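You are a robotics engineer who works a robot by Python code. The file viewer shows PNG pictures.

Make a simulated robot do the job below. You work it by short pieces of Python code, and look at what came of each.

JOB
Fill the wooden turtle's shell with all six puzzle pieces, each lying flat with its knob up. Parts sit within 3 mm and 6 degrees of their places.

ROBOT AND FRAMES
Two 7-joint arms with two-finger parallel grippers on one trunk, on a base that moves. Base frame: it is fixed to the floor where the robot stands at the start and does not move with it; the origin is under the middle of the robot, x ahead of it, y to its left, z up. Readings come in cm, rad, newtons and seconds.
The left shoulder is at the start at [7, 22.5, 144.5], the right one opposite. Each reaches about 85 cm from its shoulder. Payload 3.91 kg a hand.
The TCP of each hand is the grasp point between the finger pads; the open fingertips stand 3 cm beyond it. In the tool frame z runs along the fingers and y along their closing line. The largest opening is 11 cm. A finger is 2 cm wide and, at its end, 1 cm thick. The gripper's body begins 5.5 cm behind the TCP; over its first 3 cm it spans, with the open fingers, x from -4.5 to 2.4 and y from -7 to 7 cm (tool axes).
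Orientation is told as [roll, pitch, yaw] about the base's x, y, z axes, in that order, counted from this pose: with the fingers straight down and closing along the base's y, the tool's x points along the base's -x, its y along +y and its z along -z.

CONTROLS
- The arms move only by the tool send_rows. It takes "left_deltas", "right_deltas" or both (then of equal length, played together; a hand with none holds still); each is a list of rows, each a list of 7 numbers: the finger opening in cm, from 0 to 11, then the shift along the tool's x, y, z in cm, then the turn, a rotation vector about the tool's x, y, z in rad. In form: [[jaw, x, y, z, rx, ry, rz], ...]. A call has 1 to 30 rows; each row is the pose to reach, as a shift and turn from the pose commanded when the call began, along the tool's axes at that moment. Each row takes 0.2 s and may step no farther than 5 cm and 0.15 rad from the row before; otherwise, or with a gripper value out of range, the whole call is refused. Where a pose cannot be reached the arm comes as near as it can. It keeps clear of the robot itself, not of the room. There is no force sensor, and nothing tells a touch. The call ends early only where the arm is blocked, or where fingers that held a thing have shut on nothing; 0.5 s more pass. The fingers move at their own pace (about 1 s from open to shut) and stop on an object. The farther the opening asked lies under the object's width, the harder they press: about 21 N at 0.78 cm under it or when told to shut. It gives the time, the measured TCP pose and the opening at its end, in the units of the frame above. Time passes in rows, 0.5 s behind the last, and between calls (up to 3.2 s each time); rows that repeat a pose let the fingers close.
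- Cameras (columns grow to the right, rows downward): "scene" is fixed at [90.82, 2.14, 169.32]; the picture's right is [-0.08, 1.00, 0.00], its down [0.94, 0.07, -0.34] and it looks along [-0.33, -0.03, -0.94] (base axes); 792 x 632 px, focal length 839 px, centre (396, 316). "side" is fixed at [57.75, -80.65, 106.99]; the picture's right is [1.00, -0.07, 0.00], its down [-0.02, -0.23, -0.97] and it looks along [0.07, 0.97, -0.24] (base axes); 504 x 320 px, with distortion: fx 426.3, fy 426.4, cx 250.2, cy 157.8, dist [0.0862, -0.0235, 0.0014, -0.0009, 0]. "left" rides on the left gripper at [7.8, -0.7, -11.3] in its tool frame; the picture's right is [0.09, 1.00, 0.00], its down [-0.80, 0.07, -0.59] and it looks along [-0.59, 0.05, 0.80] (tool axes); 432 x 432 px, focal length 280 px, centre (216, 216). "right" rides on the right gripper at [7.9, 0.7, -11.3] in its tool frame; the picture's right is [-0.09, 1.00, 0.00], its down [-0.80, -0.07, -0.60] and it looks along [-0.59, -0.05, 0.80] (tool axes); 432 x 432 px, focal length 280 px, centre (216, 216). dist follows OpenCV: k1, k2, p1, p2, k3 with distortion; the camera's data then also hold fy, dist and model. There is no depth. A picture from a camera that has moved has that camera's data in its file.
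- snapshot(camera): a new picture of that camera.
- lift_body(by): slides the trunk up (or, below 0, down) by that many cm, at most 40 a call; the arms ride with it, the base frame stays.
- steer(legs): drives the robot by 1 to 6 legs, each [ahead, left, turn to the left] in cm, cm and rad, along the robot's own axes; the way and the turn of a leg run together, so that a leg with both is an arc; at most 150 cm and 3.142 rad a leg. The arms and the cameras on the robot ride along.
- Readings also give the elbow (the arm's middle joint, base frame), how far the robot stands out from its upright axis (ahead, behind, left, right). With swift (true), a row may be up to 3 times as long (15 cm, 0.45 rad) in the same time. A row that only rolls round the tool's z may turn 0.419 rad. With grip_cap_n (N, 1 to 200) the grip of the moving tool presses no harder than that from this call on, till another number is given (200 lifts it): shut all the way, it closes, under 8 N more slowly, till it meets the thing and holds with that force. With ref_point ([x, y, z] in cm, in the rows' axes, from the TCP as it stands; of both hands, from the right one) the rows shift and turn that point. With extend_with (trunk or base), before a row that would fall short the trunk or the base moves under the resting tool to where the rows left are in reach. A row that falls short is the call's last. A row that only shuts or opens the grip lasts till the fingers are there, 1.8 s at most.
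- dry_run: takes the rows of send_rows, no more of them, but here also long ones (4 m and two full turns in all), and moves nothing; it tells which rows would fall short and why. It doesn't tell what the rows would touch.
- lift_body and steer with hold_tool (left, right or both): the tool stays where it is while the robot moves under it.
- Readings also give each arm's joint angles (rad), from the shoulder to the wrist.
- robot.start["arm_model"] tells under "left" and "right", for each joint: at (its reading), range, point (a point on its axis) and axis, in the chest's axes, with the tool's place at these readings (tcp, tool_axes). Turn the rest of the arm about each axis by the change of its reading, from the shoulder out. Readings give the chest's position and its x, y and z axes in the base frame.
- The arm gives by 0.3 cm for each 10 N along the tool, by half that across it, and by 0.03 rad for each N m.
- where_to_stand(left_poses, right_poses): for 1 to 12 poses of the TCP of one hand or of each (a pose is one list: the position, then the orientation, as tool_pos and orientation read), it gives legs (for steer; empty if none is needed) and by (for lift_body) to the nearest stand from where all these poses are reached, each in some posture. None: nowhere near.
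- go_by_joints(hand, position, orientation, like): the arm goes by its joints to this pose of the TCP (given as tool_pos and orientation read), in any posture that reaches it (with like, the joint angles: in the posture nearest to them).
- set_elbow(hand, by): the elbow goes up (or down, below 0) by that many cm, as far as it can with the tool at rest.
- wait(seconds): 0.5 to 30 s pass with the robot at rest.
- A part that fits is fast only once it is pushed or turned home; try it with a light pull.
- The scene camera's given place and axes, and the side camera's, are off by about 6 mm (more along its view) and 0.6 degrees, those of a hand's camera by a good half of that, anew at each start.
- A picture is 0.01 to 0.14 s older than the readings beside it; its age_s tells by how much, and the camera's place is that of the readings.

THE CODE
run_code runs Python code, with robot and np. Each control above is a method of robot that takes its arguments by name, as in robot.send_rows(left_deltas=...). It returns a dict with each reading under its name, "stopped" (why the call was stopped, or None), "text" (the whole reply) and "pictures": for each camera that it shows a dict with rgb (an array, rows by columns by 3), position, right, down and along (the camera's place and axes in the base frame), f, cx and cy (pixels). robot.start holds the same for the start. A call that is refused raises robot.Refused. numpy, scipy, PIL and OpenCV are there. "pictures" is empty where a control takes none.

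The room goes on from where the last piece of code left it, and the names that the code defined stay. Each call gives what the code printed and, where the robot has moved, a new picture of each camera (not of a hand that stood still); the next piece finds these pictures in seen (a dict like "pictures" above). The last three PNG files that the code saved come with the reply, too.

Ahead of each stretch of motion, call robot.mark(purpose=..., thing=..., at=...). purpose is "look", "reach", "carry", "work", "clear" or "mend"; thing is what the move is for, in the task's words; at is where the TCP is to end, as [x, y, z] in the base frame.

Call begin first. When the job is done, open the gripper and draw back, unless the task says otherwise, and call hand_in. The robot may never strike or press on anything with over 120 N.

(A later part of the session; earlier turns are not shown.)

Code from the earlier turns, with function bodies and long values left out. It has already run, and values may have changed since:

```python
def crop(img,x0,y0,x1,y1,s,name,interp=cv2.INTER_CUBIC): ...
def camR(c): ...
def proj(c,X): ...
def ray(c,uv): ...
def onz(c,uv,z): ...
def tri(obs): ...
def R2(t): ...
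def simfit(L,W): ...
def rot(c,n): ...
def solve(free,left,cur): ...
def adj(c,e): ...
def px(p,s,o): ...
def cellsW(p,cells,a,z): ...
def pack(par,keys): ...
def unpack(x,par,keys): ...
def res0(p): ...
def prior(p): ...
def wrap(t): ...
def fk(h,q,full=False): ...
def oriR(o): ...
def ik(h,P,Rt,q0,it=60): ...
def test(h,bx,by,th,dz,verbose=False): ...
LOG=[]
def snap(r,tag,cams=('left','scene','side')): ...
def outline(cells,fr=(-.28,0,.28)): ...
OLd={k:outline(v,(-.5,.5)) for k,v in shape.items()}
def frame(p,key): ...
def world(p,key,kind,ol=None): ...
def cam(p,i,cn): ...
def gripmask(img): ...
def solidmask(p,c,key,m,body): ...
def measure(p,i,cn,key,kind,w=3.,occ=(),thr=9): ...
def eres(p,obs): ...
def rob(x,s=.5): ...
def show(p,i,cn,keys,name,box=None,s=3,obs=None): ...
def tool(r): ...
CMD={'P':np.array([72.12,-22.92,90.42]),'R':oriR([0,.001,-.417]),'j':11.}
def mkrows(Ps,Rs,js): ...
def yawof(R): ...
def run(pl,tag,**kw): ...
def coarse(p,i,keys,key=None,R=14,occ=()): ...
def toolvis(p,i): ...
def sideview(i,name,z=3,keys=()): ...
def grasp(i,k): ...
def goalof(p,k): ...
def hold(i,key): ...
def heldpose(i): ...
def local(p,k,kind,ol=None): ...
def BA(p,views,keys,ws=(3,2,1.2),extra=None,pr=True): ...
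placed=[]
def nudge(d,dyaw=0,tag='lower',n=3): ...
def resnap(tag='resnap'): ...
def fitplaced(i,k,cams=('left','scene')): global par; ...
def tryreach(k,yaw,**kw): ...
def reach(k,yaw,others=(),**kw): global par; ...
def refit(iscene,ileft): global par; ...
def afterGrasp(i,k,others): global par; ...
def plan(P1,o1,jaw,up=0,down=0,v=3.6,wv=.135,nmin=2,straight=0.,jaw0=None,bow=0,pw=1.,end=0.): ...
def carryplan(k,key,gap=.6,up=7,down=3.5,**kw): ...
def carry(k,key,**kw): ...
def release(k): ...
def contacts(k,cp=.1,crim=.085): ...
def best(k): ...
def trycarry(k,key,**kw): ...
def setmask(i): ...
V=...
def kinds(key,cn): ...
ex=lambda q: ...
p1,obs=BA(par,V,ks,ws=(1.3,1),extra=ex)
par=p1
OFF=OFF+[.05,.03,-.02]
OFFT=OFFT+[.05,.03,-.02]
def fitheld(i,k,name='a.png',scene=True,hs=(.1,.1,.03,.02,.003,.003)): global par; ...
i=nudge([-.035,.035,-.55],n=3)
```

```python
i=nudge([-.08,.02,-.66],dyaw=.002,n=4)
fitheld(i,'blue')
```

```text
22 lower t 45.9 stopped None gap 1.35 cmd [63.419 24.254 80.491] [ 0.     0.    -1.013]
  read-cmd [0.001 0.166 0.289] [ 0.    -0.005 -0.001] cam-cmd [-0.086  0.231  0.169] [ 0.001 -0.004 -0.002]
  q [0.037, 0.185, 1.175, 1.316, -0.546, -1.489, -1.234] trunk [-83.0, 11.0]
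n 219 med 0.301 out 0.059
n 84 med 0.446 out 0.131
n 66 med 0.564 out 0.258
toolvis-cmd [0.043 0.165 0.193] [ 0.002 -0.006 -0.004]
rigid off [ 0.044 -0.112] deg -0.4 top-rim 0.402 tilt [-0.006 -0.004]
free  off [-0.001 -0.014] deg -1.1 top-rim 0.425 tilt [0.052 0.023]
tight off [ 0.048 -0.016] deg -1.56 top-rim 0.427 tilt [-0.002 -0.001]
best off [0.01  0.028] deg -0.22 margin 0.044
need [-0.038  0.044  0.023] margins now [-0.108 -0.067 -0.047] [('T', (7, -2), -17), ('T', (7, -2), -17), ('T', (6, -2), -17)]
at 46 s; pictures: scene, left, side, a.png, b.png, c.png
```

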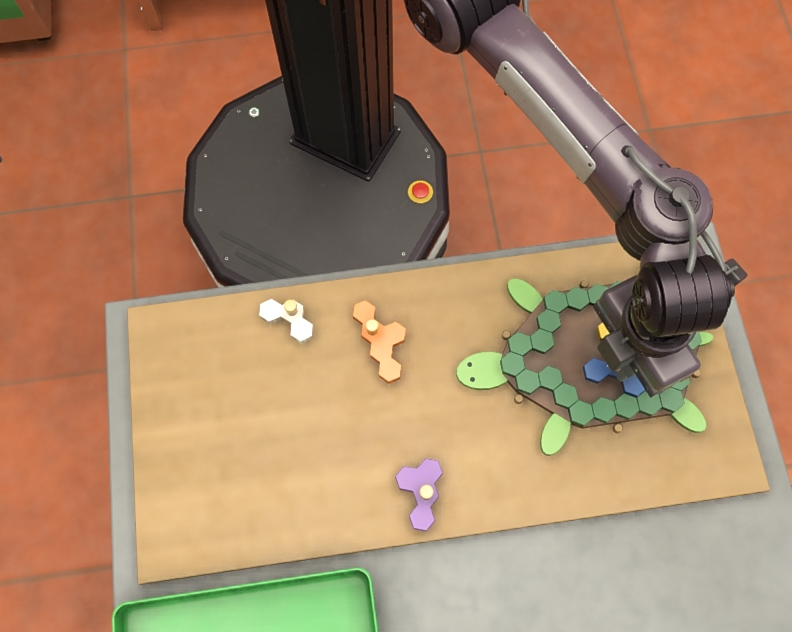

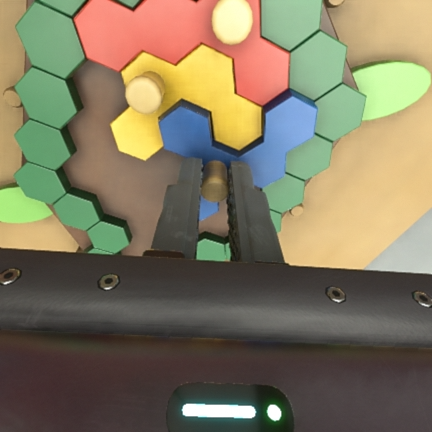

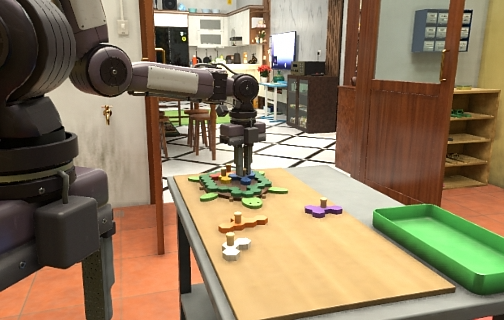

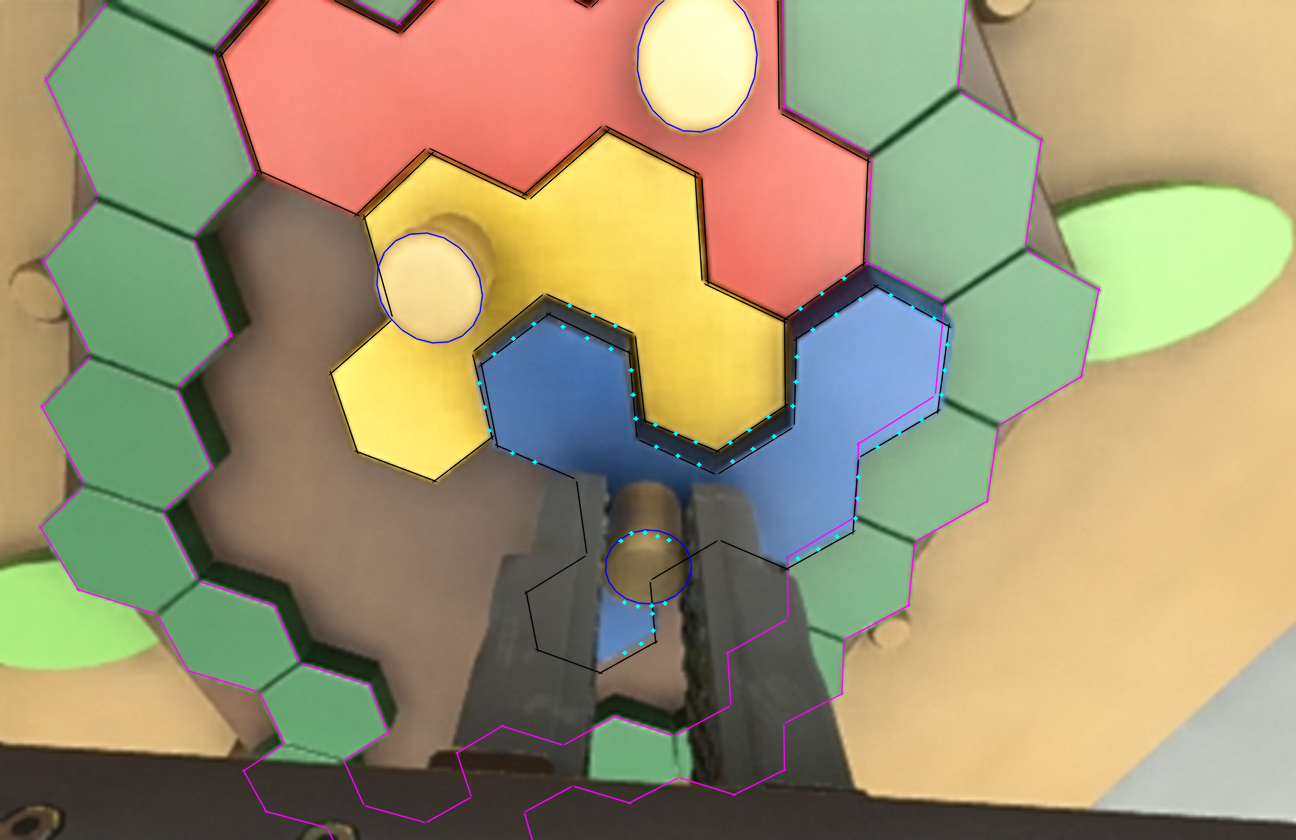

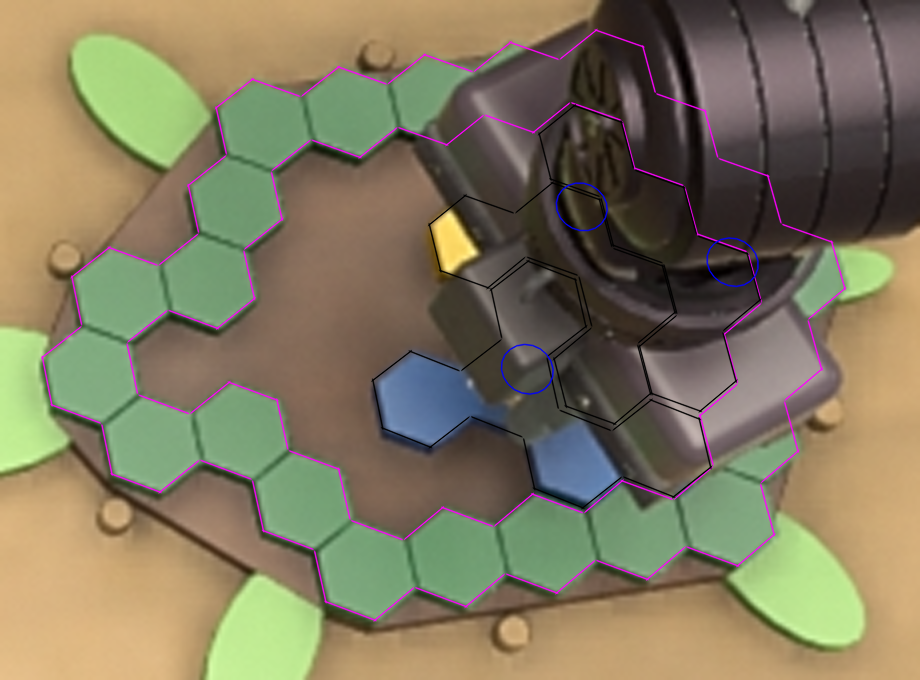

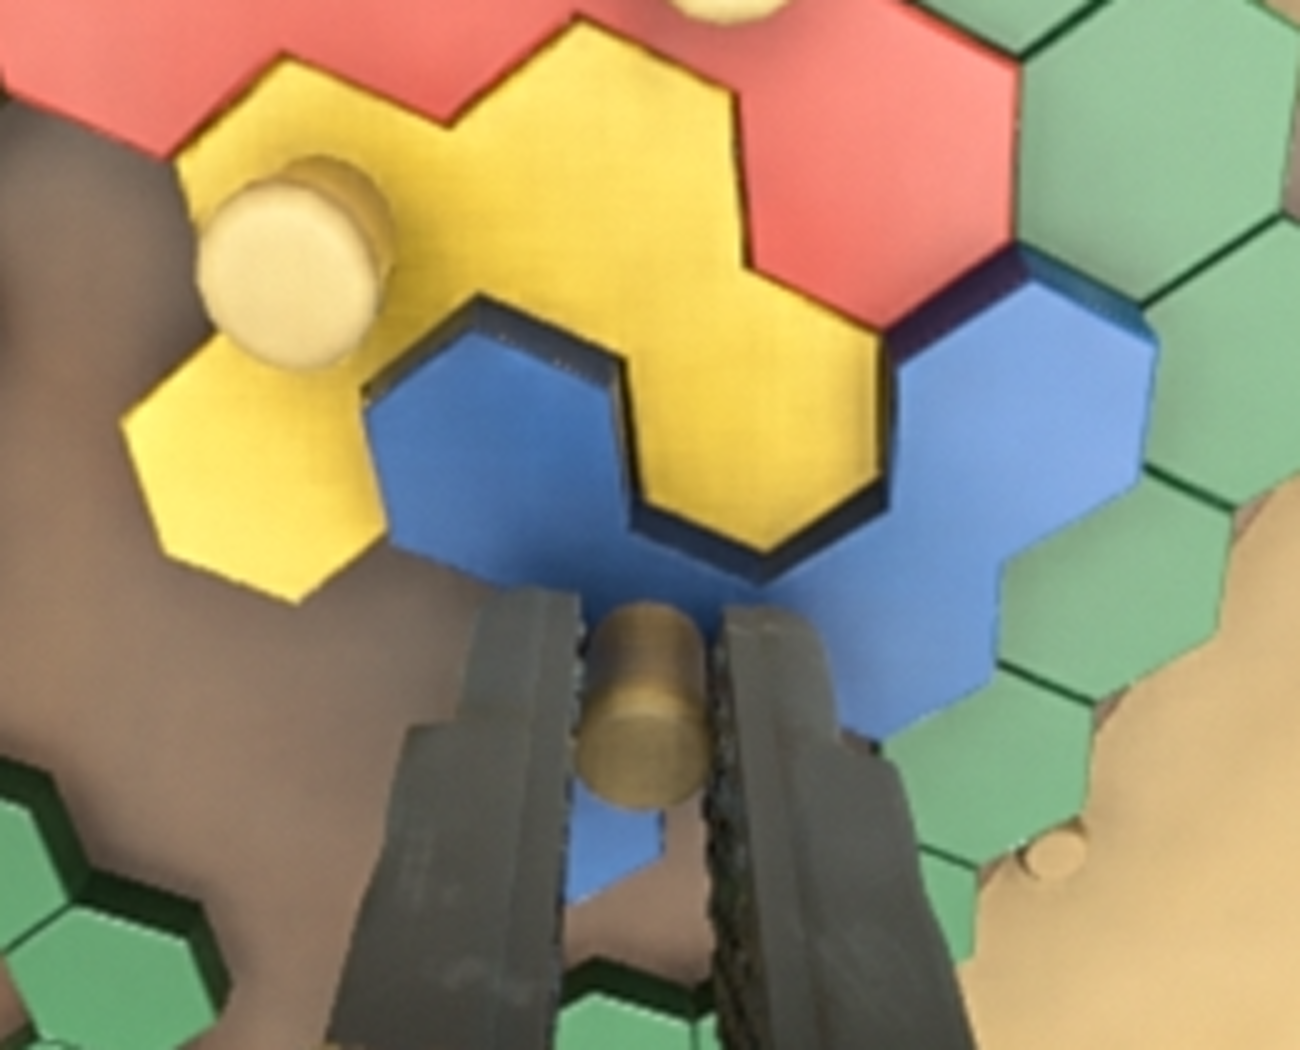

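```python
def moveT(i,occ):
    global par
    par['T_x']=par['T'].copy()
    p1,_=BA(par,[(i,'scene',['T_x'],occ)],['T_x'],ws=(1.2,1),pr=False)
    a,b=par['T'],p1['T_x'];print('turtle moved',b-a)
    for k in placed:
        v=par[k].copy();v[:2]=R2(b[2]-a[2])@(v[:2]-a[:2])+b[:2];v[2]+=b[2]-a[2];par[k]=v
    par['T']=b.copy()
for j in (20,21,22):
    moveT(j,('blue_h','red_p','yellow_p'))
    par,_=BA(par,[(j,'left',['T']+placed,('blue_h',))],['n%d'%j],ws=(2,1.3,.9),pr=False)
    h0=heldpose(j);par['blue_h']=h0.copy()
    if j==22: par['blue_h']+=[-.04,.1,0,0,.05,.02]
    par,obs2=BA(par,[(j,'left',['blue_h'],()),(j,'scene',['blue_h'],())],['blue_h'],ws=(1.5,1.2,.9,.9),extra=lambda q:(q['blue_h']-h0)/[.3,.3,.1,.1,.2,.2],pr=False)
    h=par['blue_h'];g=goalof(par,'blue');print(j,h[:2]-g[:2],np.degrees(wrap(h[2]-g[2])),h[3]-par['zr'],h[4:],'tool-cmd',toolvis(par,j)[0]-LOG[j]['cmd']['P'])
    X=world(par,'blue_h','bot',OLd)[0];print('bottom rel rim',X[:,2].max()-par['zr'],X[:,2].min()-par['zr'])
show(par,22,'left',['blue_h'],'a.png',box=(136,70,346,240),s=6,obs=obs2)
crop(LOG[22]['side']['rgb'],195,150,285,205,12,'b.png')
```

```text
n 170 med 0.109 out 0.018
turtle moved [-0.006  0.001 -0.   ]
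n 228 med 0.326 out 0.048
n 81 med 0.336 out 0.111
20 [0.04  0.012] -0.7073993080000573 [1.448] [-0.016  0.013] tool-cmd [-0.057  0.327 -0.024]
bottom rel rim [0.484] [0.31]
n 172 med 0.118 out 0.029
turtle moved [-0.001  0.002 -0.   ]
n 240 med 0.306 out 0.033
n 80 med 0.314 out 0.038
21 [0.07  0.022] -0.815379829070123 [0.912] [-0.02   0.004] tool-cmd [0.011 0.321 0.003]
bottom rel rim [-0.034] [-0.234]
n 175 med 0.091 out 0.034
turtle moved [0.025 0.07  0.001]
n 233 med 0.256 out 0.052
n 81 med 0.445 out 0.123
22 [-0.014 -0.007] -1.2229634706273496 [0.444] [0.049 0.031] tool-cmd [0.048 0.234 0.176]
bottom rel rim [-0.33] [-0.803]
at 46 s; pictures: a.png, b.png
```

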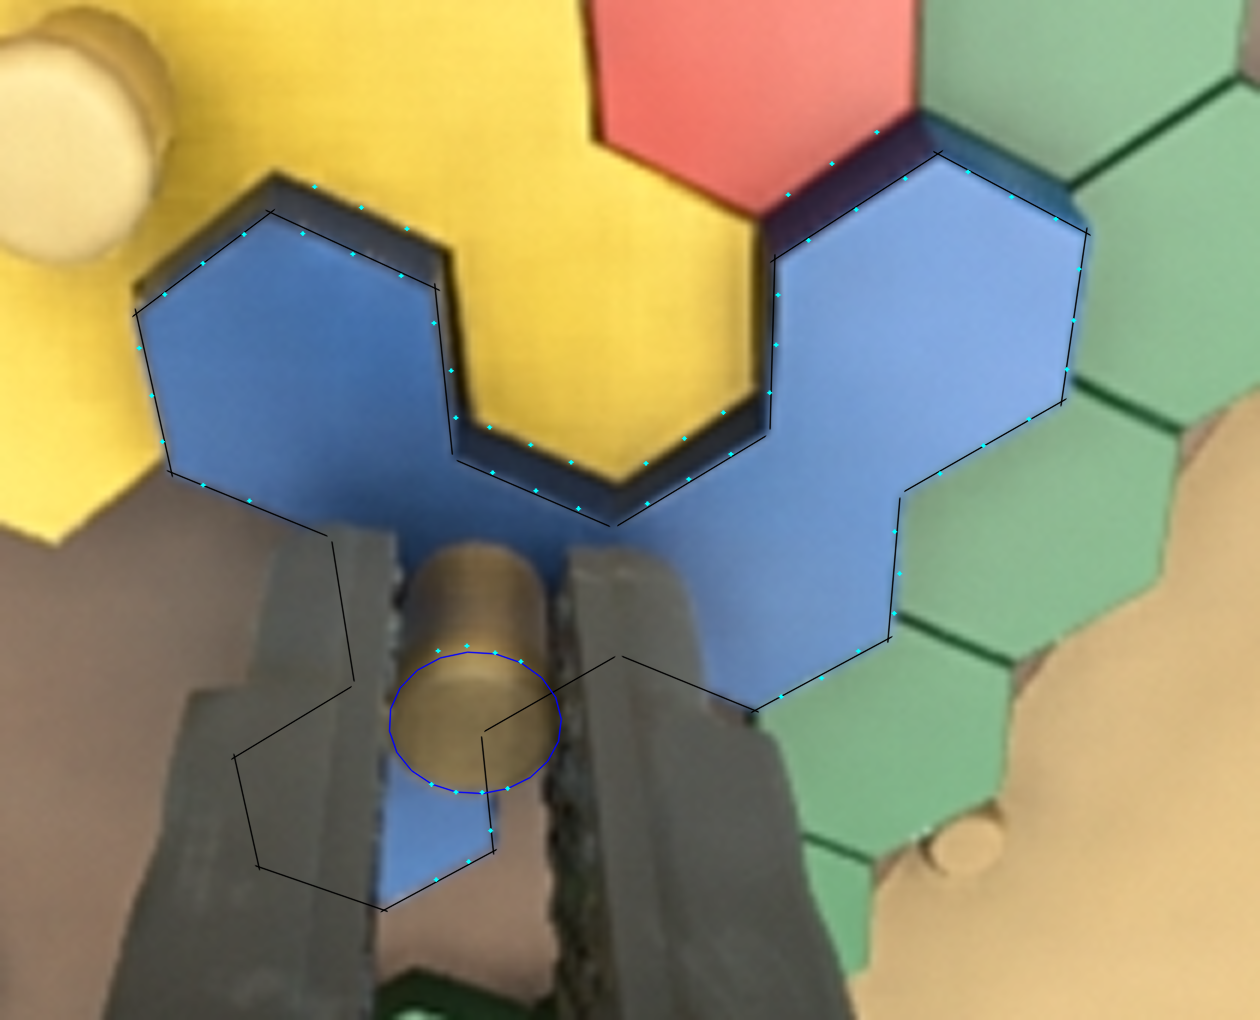

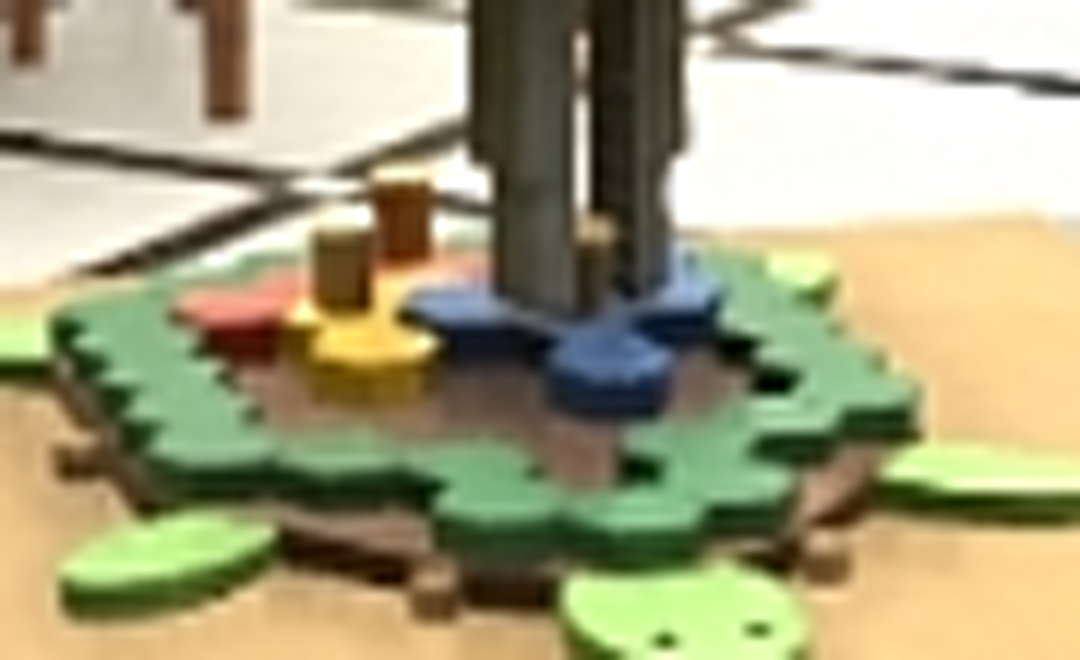

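```python
robot.mark(purpose='clear',thing='blue puzzle piece',at=[float(v) for v in CMD['P']])
i=run(([CMD['P']],[CMD['R']],[2.2]),'release blue')
moveT(i,('blue_h','red_p','yellow_p'))
fitplaced(i,'blue');print('tool-cmd',toolvis(par,i)[0]-CMD['P'])
crop(LOG[i]['left']['rgb'],86,40,346,250,5,'c.png')
```

```text
23 release blue t 46.8 stopped None gap 2.23 cmd [63.419 24.254 80.491] [ 0.     0.    -1.013]
  read-cmd [-0.099  0.306  0.159] [ 0.    -0.003 -0.001] cam-cmd [-0.005  0.223  0.073] [ 0.001 -0.006 -0.002]
  q [0.035, 0.185, 1.175, 1.314, -0.546, -1.487, -1.234] trunk [-83.0, 11.0]
n 174 med 0.105 out 0.023
turtle moved [0.012 0.008 0.   ]
n 188 med 0.36 out 0.032
n 77 med 0.322 out 0.078
off [ 0.027 -0.031] deg -0.11 top-rim 0.141 tilt [-0.01  -0.007]
tool-cmd [-0.005  0.376  0.041]
at 47 s; pictures: scene, left, side, a.png, b.png, c.png
```

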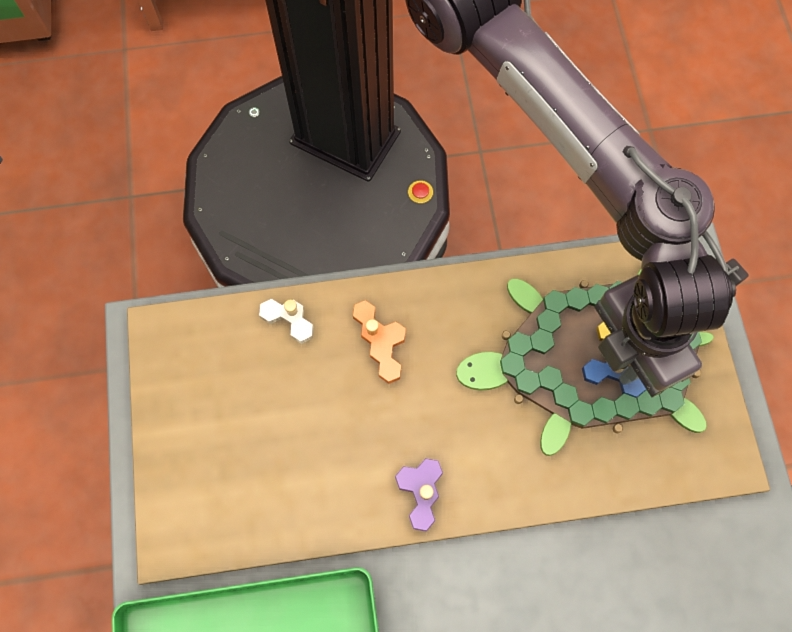

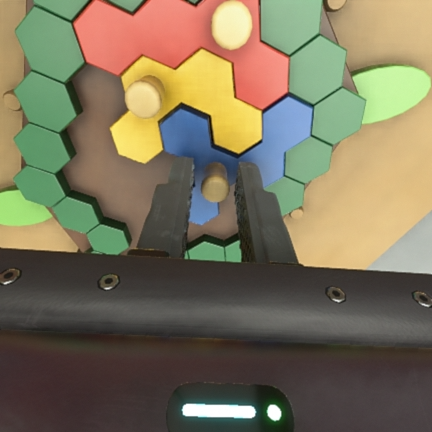

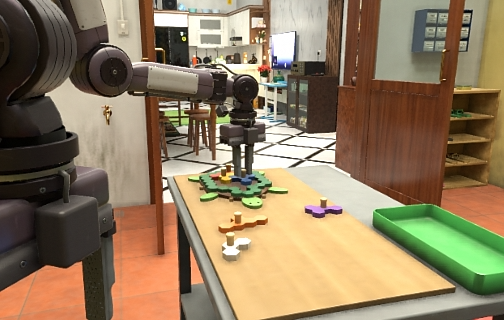

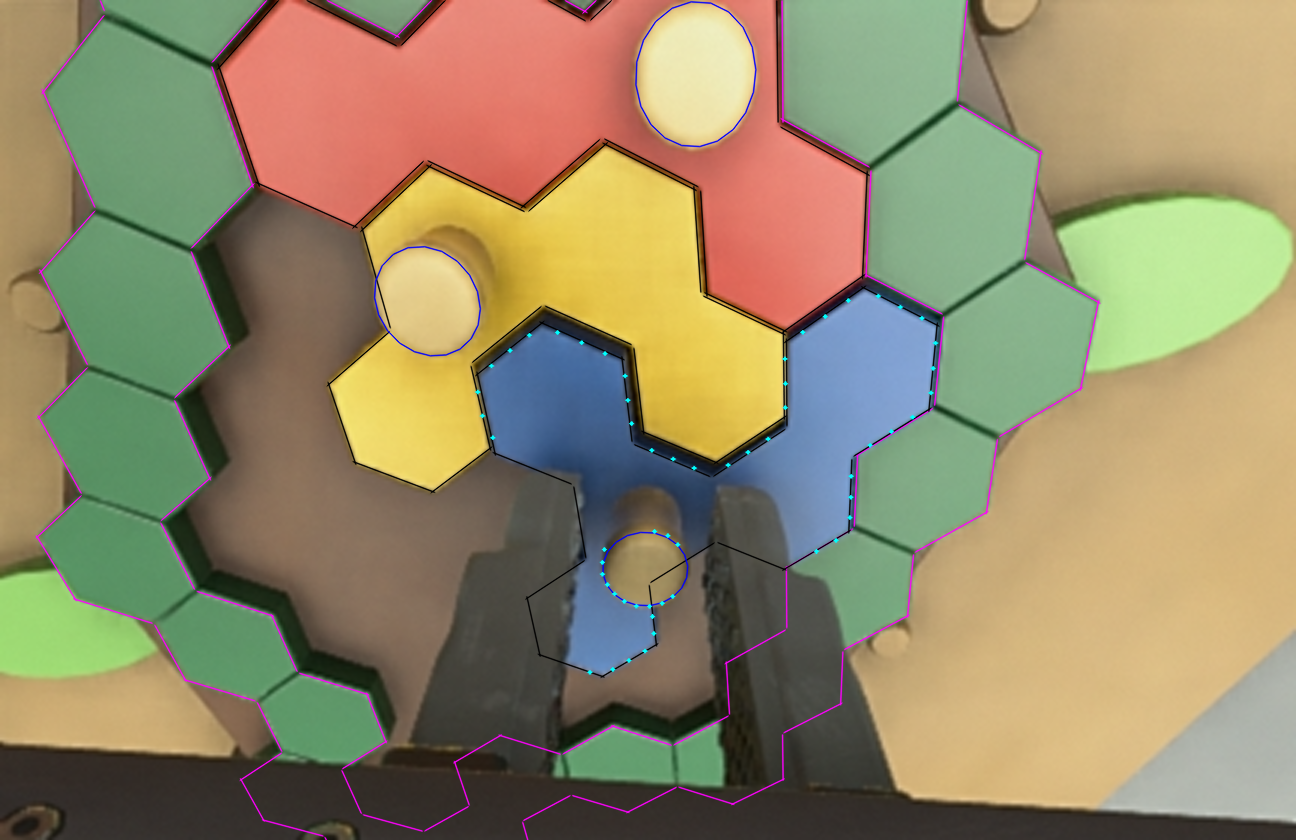

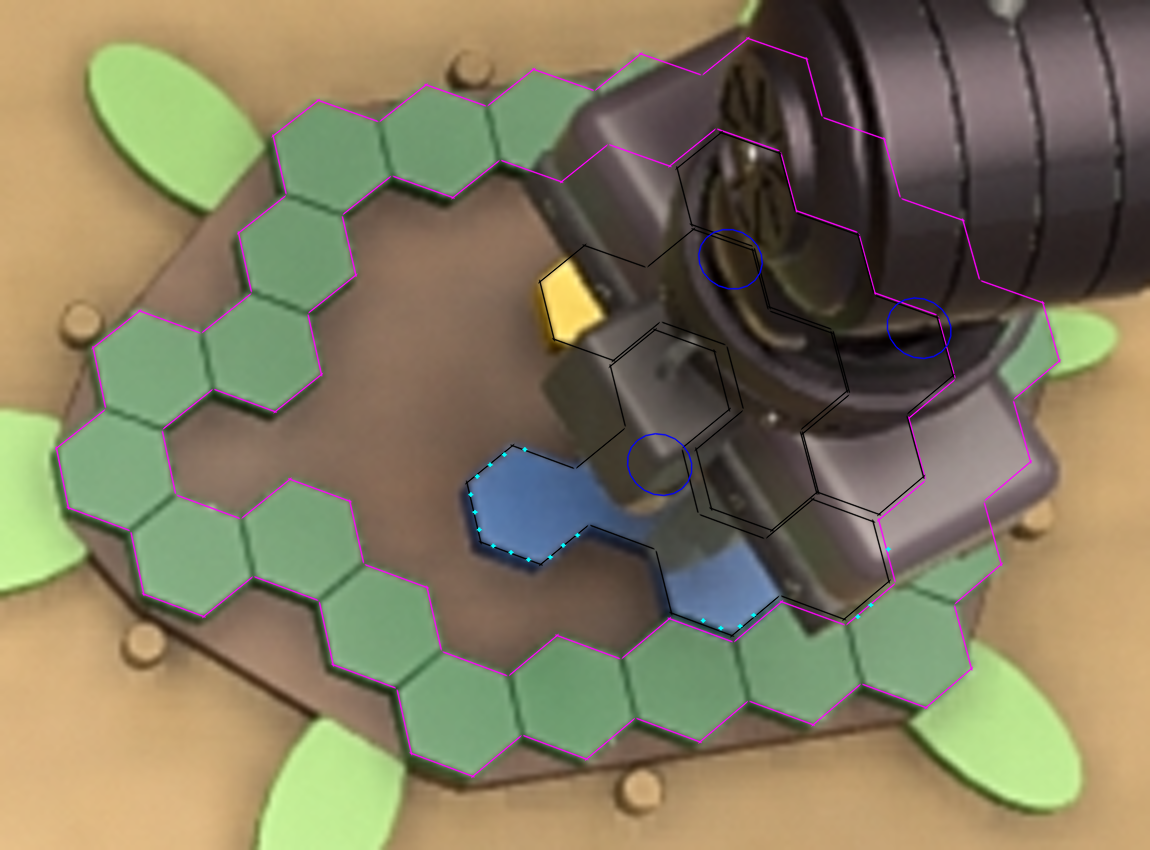

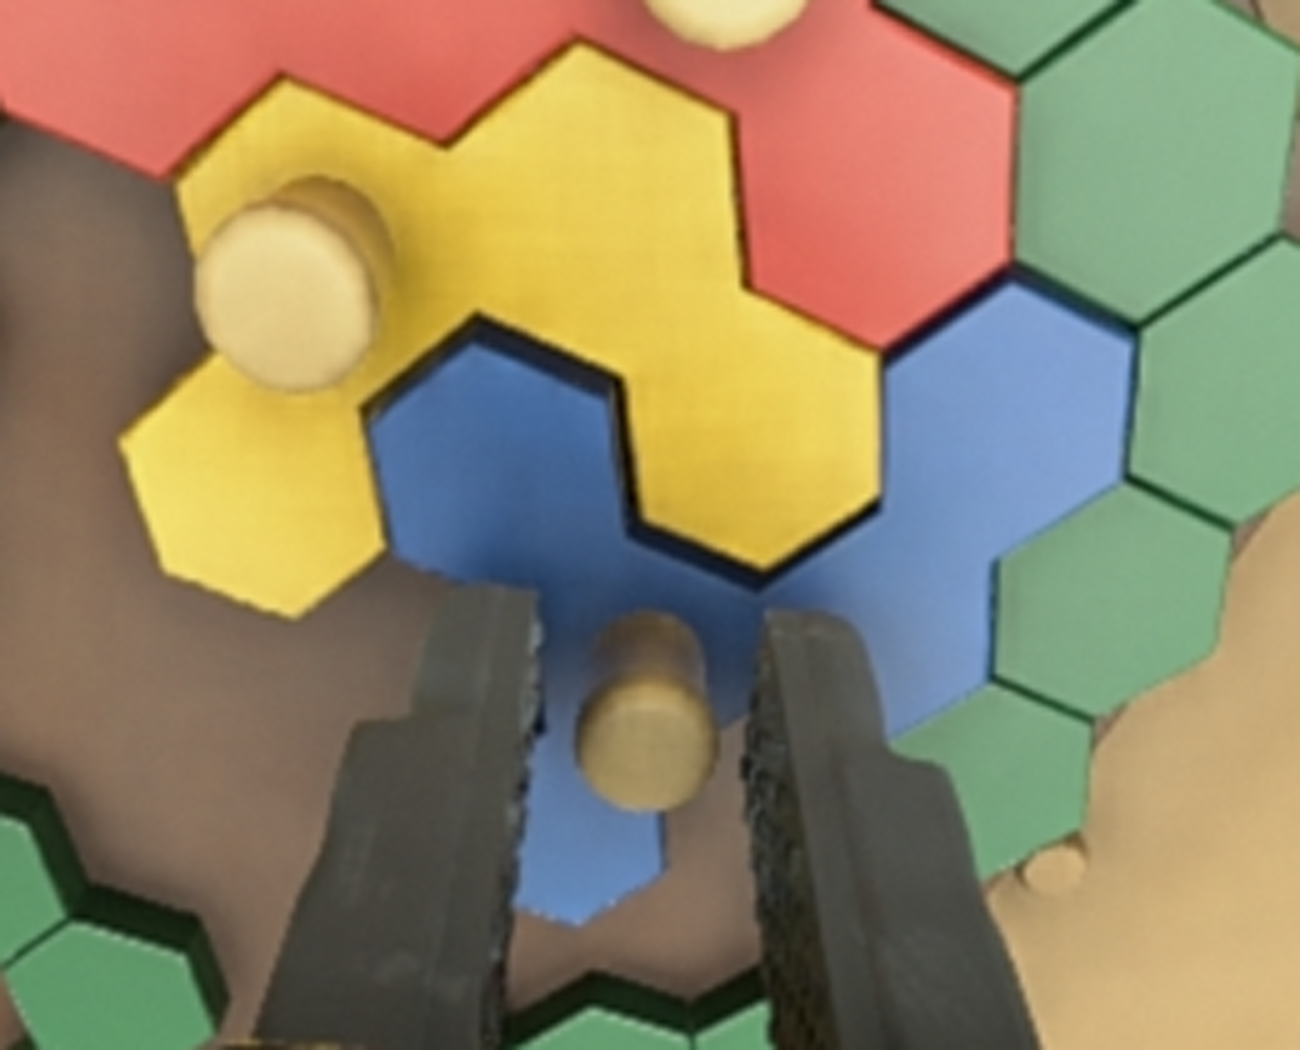

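```python
placed.append('blue_p')
def trycycle(k,yaw,b1,b2,pw1=1,pw2=1):
    sv=dict(CMD)
    try:
        P1=np.r_[par[k][:2],81.9]-OFF
        pl=plan(P1,[0,0,yaw],3.2,up=5,down=4.5,straight=2.,v=4.,bow=b1,pw=pw1)
        t1=robot.dry_run(left_deltas=mkrows(*pl))['text'][:60]
        CMD.update(P=P1-[0,0,2.35],R=pl[1][-1]);g=goalof(par,k)
        P2=np.r_[g[:2],82.2]-OFFT
        p2=plan(P2,[0,0,yaw+wrap(g[2]-par[k][2])],3.2,up=7,down=3.5,straight=2.,end=1.3,v=4.,bow=b2,pw=pw2)
        a=np.linspace(1,len(pl[0])-1,min(12,len(pl[0])-1)).round().astype(int);b=np.linspace(1,len(p2[0])-1,min(15,len(p2[0])-1)).round().astype(int)
        Ps=[pl[0][j] for j in a]+[CMD['P']]+[p2[0][j] for j in b]+[P2-[0,0,1.7]];Rs=[pl[1][j] for j in a]+[CMD['R']]+[p2[1][j] for j in b]+[p2[1][-1]]
    finally: CMD.update(sv)
    return t1,len(a),robot.dry_run(left_deltas=mkrows(Ps,Rs,[3.2]*len(Ps)))['text'][:90]
for k,ys in (('orange',(-1.0,-.6)),('purple',(-1.,-.5))):
  for yaw in ys:
    for b1,b2 in ((0,0),(3,3),(6,6),(8,8)): print(k,yaw,b1,b2,trycycle(k,yaw,b1,b2))
```

```text
orange -1.0 0 0 ('every row is in reach', 11, 'every row is in reach')
orange -1.0 3 3 ('every row is in reach', 11, 'every row is in reach')
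orange -1.0 6 6 ('every row is in reach', 12, 'every row is in reach')
orange -1.0 8 8 ('every row is in reach', 12, 'every row is in reach')
orange -0.6 0 0 ('every row is in reach', 11, 'every row is in reach')
orange -0.6 3 3 ('every row is in reach', 11, 'every row is in reach')
orange -0.6 6 6 ('every row is in reach', 12, 'every row is in reach')
orange -0.6 8 8 ('every row is in reach', 12, 'every row is in reach')
purple -1.0 0 0 ('every row is in reach', 11, 'every row is in reach')
purple -1.0 3 3 ('every row is in reach', 11, 'every row is in reach')
purple -1.0 6 6 ('every row is in reach', 11, 'every row is in reach')
purple -1.0 8 8 ('every row is in reach', 12, 'every row is in reach')
purple -0.5 0 0 ('every row is in reach', 11, 'every row is in reach')
purple -0.5 3 3 ('every row is in reach', 11, 'every row is in reach')
purple -0.5 6 6 ('every row is in reach', 11, 'every row is in reach')
purple -0.5 8 8 ('every row is in reach', 12, 'every row is in reach')
at 47 s; pictures: scene, side
```

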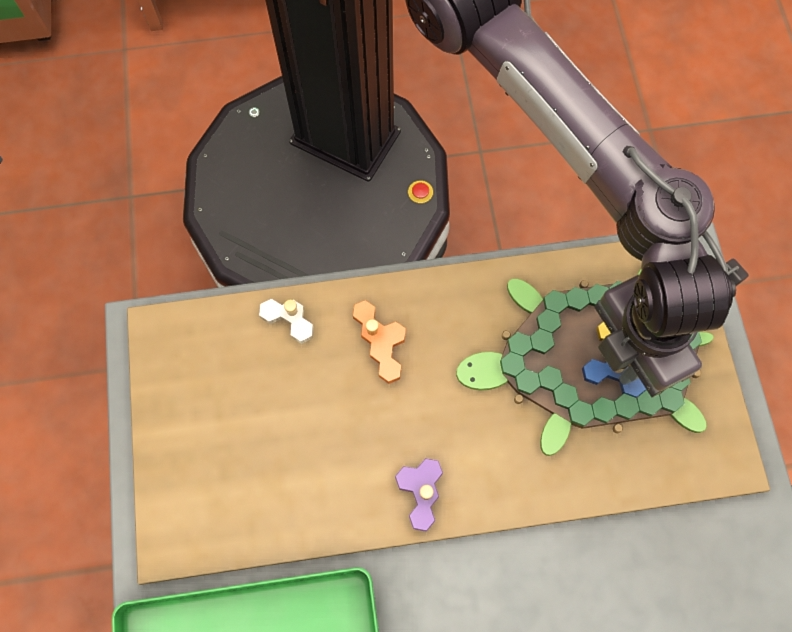

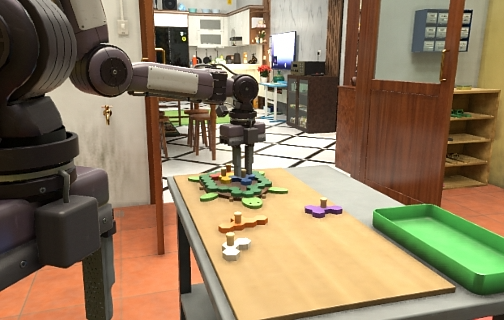

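```python
ir=23;CMD['j']=3.2
i=reach('orange',-1.0,bow=2)
refit(i,ir);best('orange');best('purple');best('white')
show(par,i,'scene',['T']+placed,'b.png',box=(490,270,720,440),s=5)
```

```text
12 [81.018 82.421 84.271 85.278 85.693 85.783 85.622 85.214 84.487 83.472 82.414 81.9  ]
24 orange hover t 49.6 stopped None gap 3.25 cmd [60.957 -4.173 81.9  ] [ 0.  0. -1.]
  read-cmd [-0.197  0.183  0.06 ] [0.001 0.002 0.003] cam-cmd [-0.149  0.255  0.074] [0.002 0.002 0.004]
  q [-0.236, -0.101, 0.454, 1.803, -0.428, -1.543, -0.616] trunk [-83.0, 11.0]
(np.float64(593.8600212999679), -1, 0)
n24 [-0.009  0.022  0.004  0.001  0.     0.001]
orange [60.9   -3.767 -2.655] +- [0.006 0.005 0.001]
n 427 med 0.158 out 0.028
toolvis-cmd [-0.143  0.243  0.08 ] [ 0.002  0.003 -0.997] knob top in tool [0.08  0.152 3.703]
n 487 med 0.152 out 0.018
 scene only red_p [0.019 0.025] 0.29
 scene only yellow_p [-0.016  0.128] 0.14
 scene only blue_p [ 0.008 -0.026] 0.17
n 772 med 0.21 out 0.026
T [63.923 12.683  1.8  ] n [ 0.043 -0.097 -0.052  0.001  0.003 -0.001]
red_p [0.006 0.034] 0.1 [0.174]
yellow_p [-0.001  0.124] 0.14 [0.202]
blue_p [ 0.012 -0.026] 0.08 [0.181]
best off [-0. -0.] deg 0.0 margin 0.068
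best off [0.016 0.024] deg 0.3 margin 0.07
best off [-0.005 -0.009] deg -0.05 margin 0.074
at 50 s; pictures: scene, left, side, a.png, b.png
```

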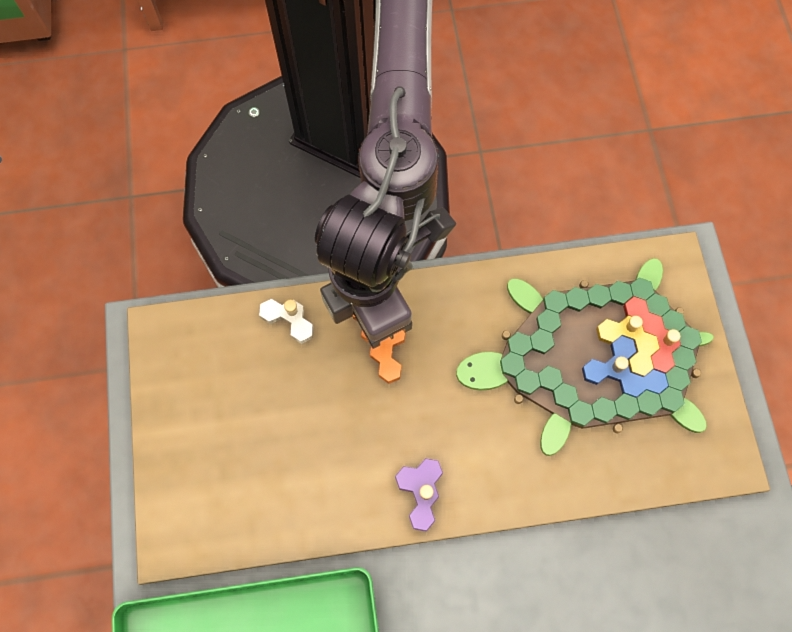

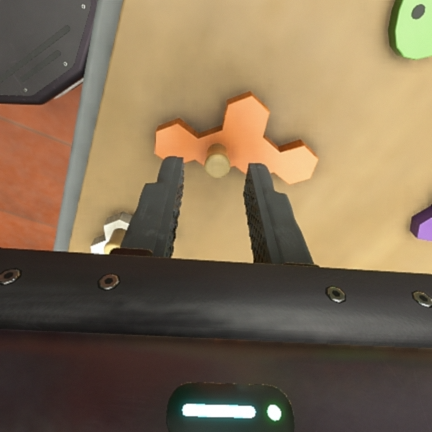

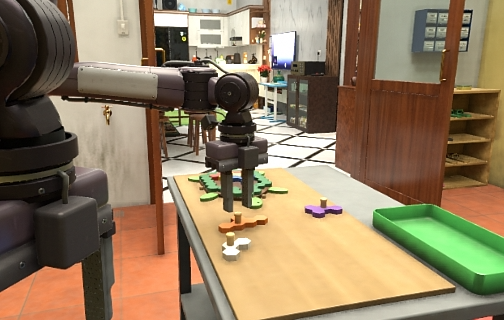

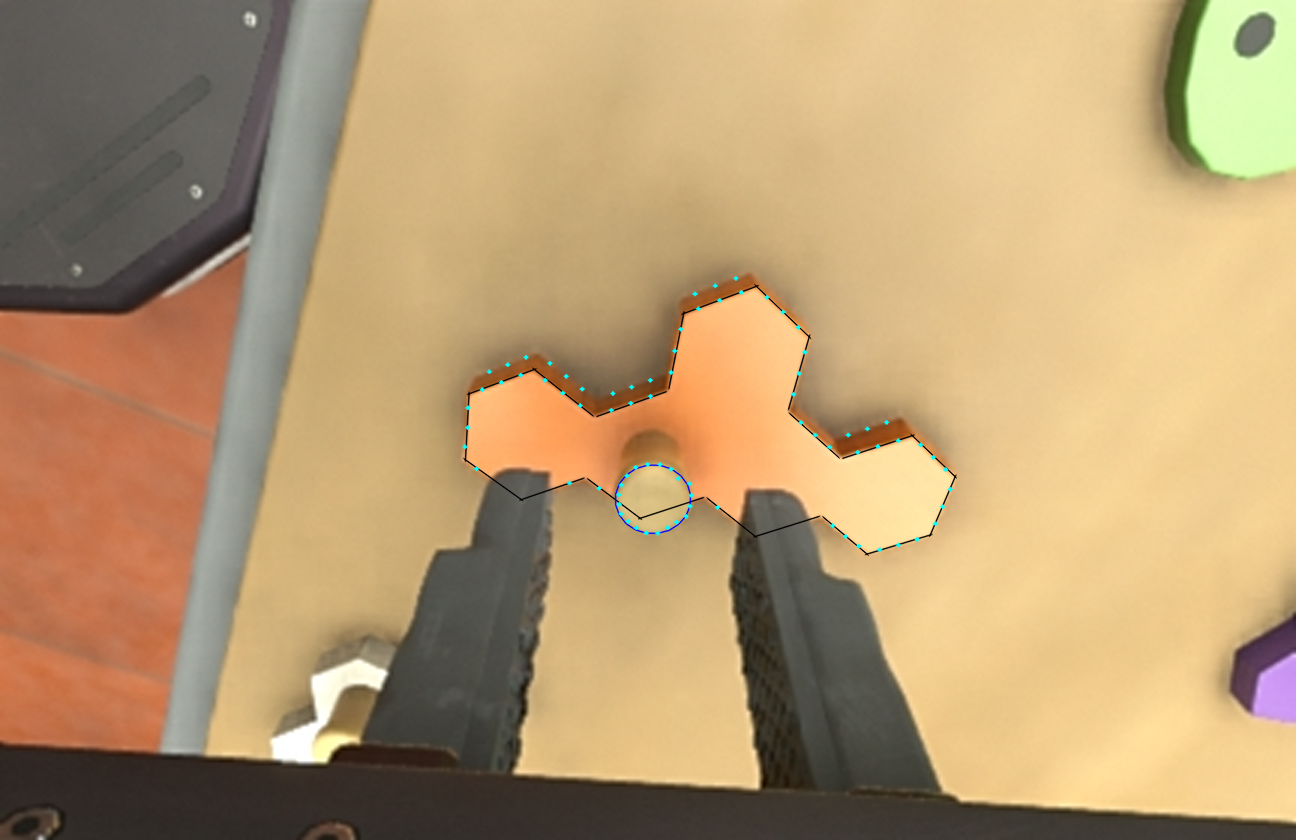

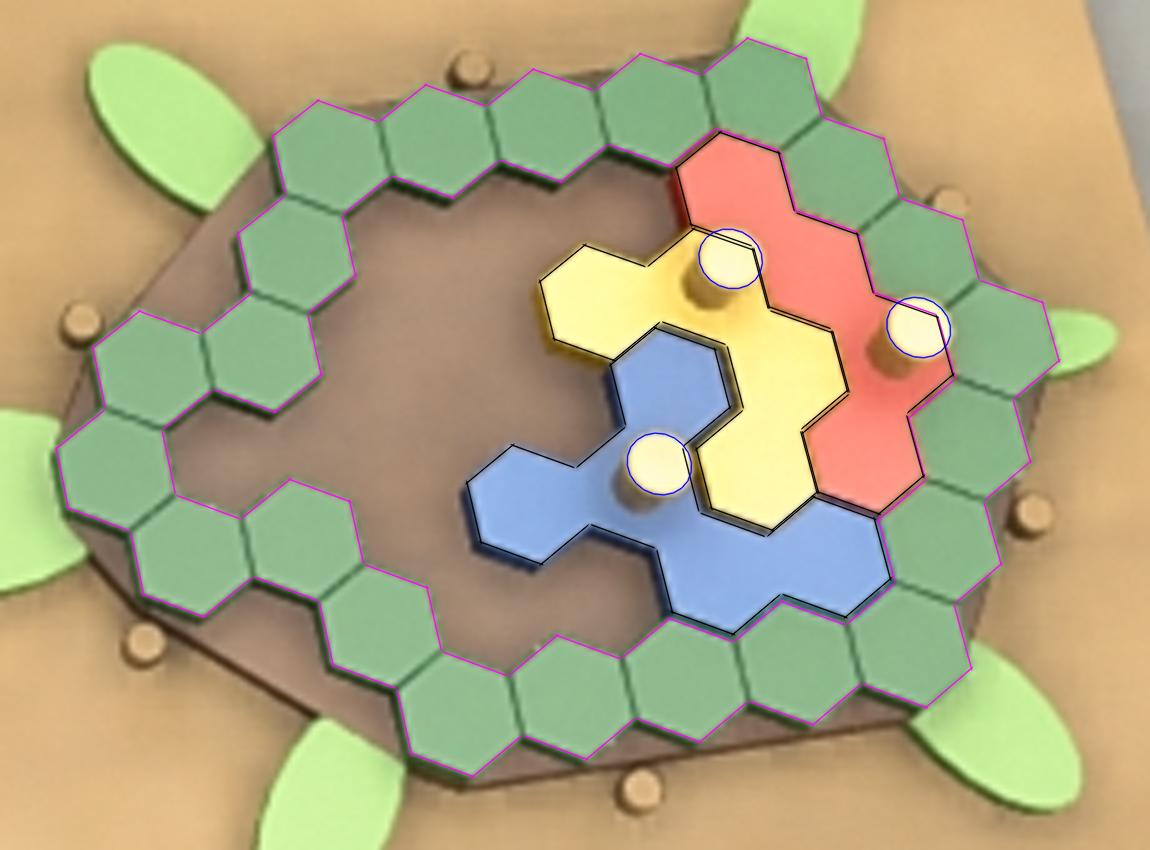

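```python
i=grasp(24,'orange');setmask(i)
def afterGrasp(i,k,others):
    global par
    setmask(i);print(coarse(par,i,[k,*others],R=8));key=k+'_g';par[key]=par[k].copy();h0=par[k].copy()
    par,obs=BA(par,[(i,'left',[key,*others],()),(i,'scene',[key],())],['n%d'%i,key],ws=(2,1.3,.9),extra=lambda q:(q[key]-h0)/[.08,.08,.02])
    P,R=toolvis(par,i);print('toolvis-cmd',P-CMD['P'],yawof(R)-yawof(CMD['R']),'moved',par[key]-h0);hold(i,key)
    show(par,i,'left',[key,*others],'g.png',obs=obs)
afterGrasp(i,'orange',[])
assert 1.2<LOG[i]['r']['left_finger_gap']<1.5
OFFT=np.array([-.02,.34,0.])
i=carry('orange','orange_g',gap=.9,bow=2)
```

```text
delta [ 0.162  0.113 -2.403]
25 orange grasp t 51.7 stopped None gap 1.35 cmd [61.119 -4.06  79.497] [ 0.  0. -1.]
  read-cmd [-0.159  0.1    0.143] [-0.001  0.004  0.003] cam-cmd [-0.062  0.153  0.143] [0.001 0.001 0.001]
  q [-0.232, -0.063, 0.428, 1.723, -0.412, -1.477, -0.602] trunk [-83.0, 11.0]
(np.float64(572.7895102721471), 1, 1)
n25 [ 0.013 -0.057 -0.018  0.002 -0.001 -0.   ]
orange_g [60.932 -3.72  -2.657] +- [0.018 0.016 0.002]
n 109 med 0.241 out 0.083
toolvis-cmd [-0.105  0.217  0.11 ] [0.001 0.003 0.001] moved [ 0.031  0.047 -0.002]
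in tool [ 0.138 -0.005  3.277] [-95.026  -0.182  -0.037]
15 turn 75.4 z [80.  81.4 83.5 85.  85.8 86.2 86.4 86.5 86.4 86.2 85.9 85.2 84.1 82.8 82.3] knob clearance [ 6.65 11.23  5.83  2.6   0.58]
26 orange over place t 55.1 stopped None gap 1.35 cmd [62.898 17.44  82.27 ] [0.    0.    0.316]
  read-cmd [0.122 0.16  0.1  ] [-0.001  0.005  0.003] cam-cmd [0.202 0.239 0.051] [-0.002  0.001  0.002]
  q [0.0, -0.003, 0.986, 1.574, 0.002, -1.573, -0.251] trunk [-83.0, 11.0]
n 313 med 0.299 out 0.064
n 85 med 0.316 out 0.059
n 69 med 0.341 out 0.029
toolvis-cmd [0.171 0.306 0.062] [-0.001  0.004  0.002]
rigid off [ 0.188 -0.051] deg 0.06 top-rim 1.987 tilt [-0.002 -0.   ]
free  off [ 0.162 -0.063] deg 0.04 top-rim 2.045 tilt [ 0.003 -0.009]
tight off [ 0.178 -0.056] deg 0.02 top-rim 2.005 tilt [ 0.    -0.001]
best off [-0. -0.] deg 0.0 margin 0.068
need [-0.178  0.056 -0.   ] margins now [-0.103 -0.102 -0.102] [('T', (1, 0), -17), ('T', (1, 0), -17), ('T', (2, 0), -17)]
at 55 s; pictures: scene, left, side, a.png, b.png, c.png
```

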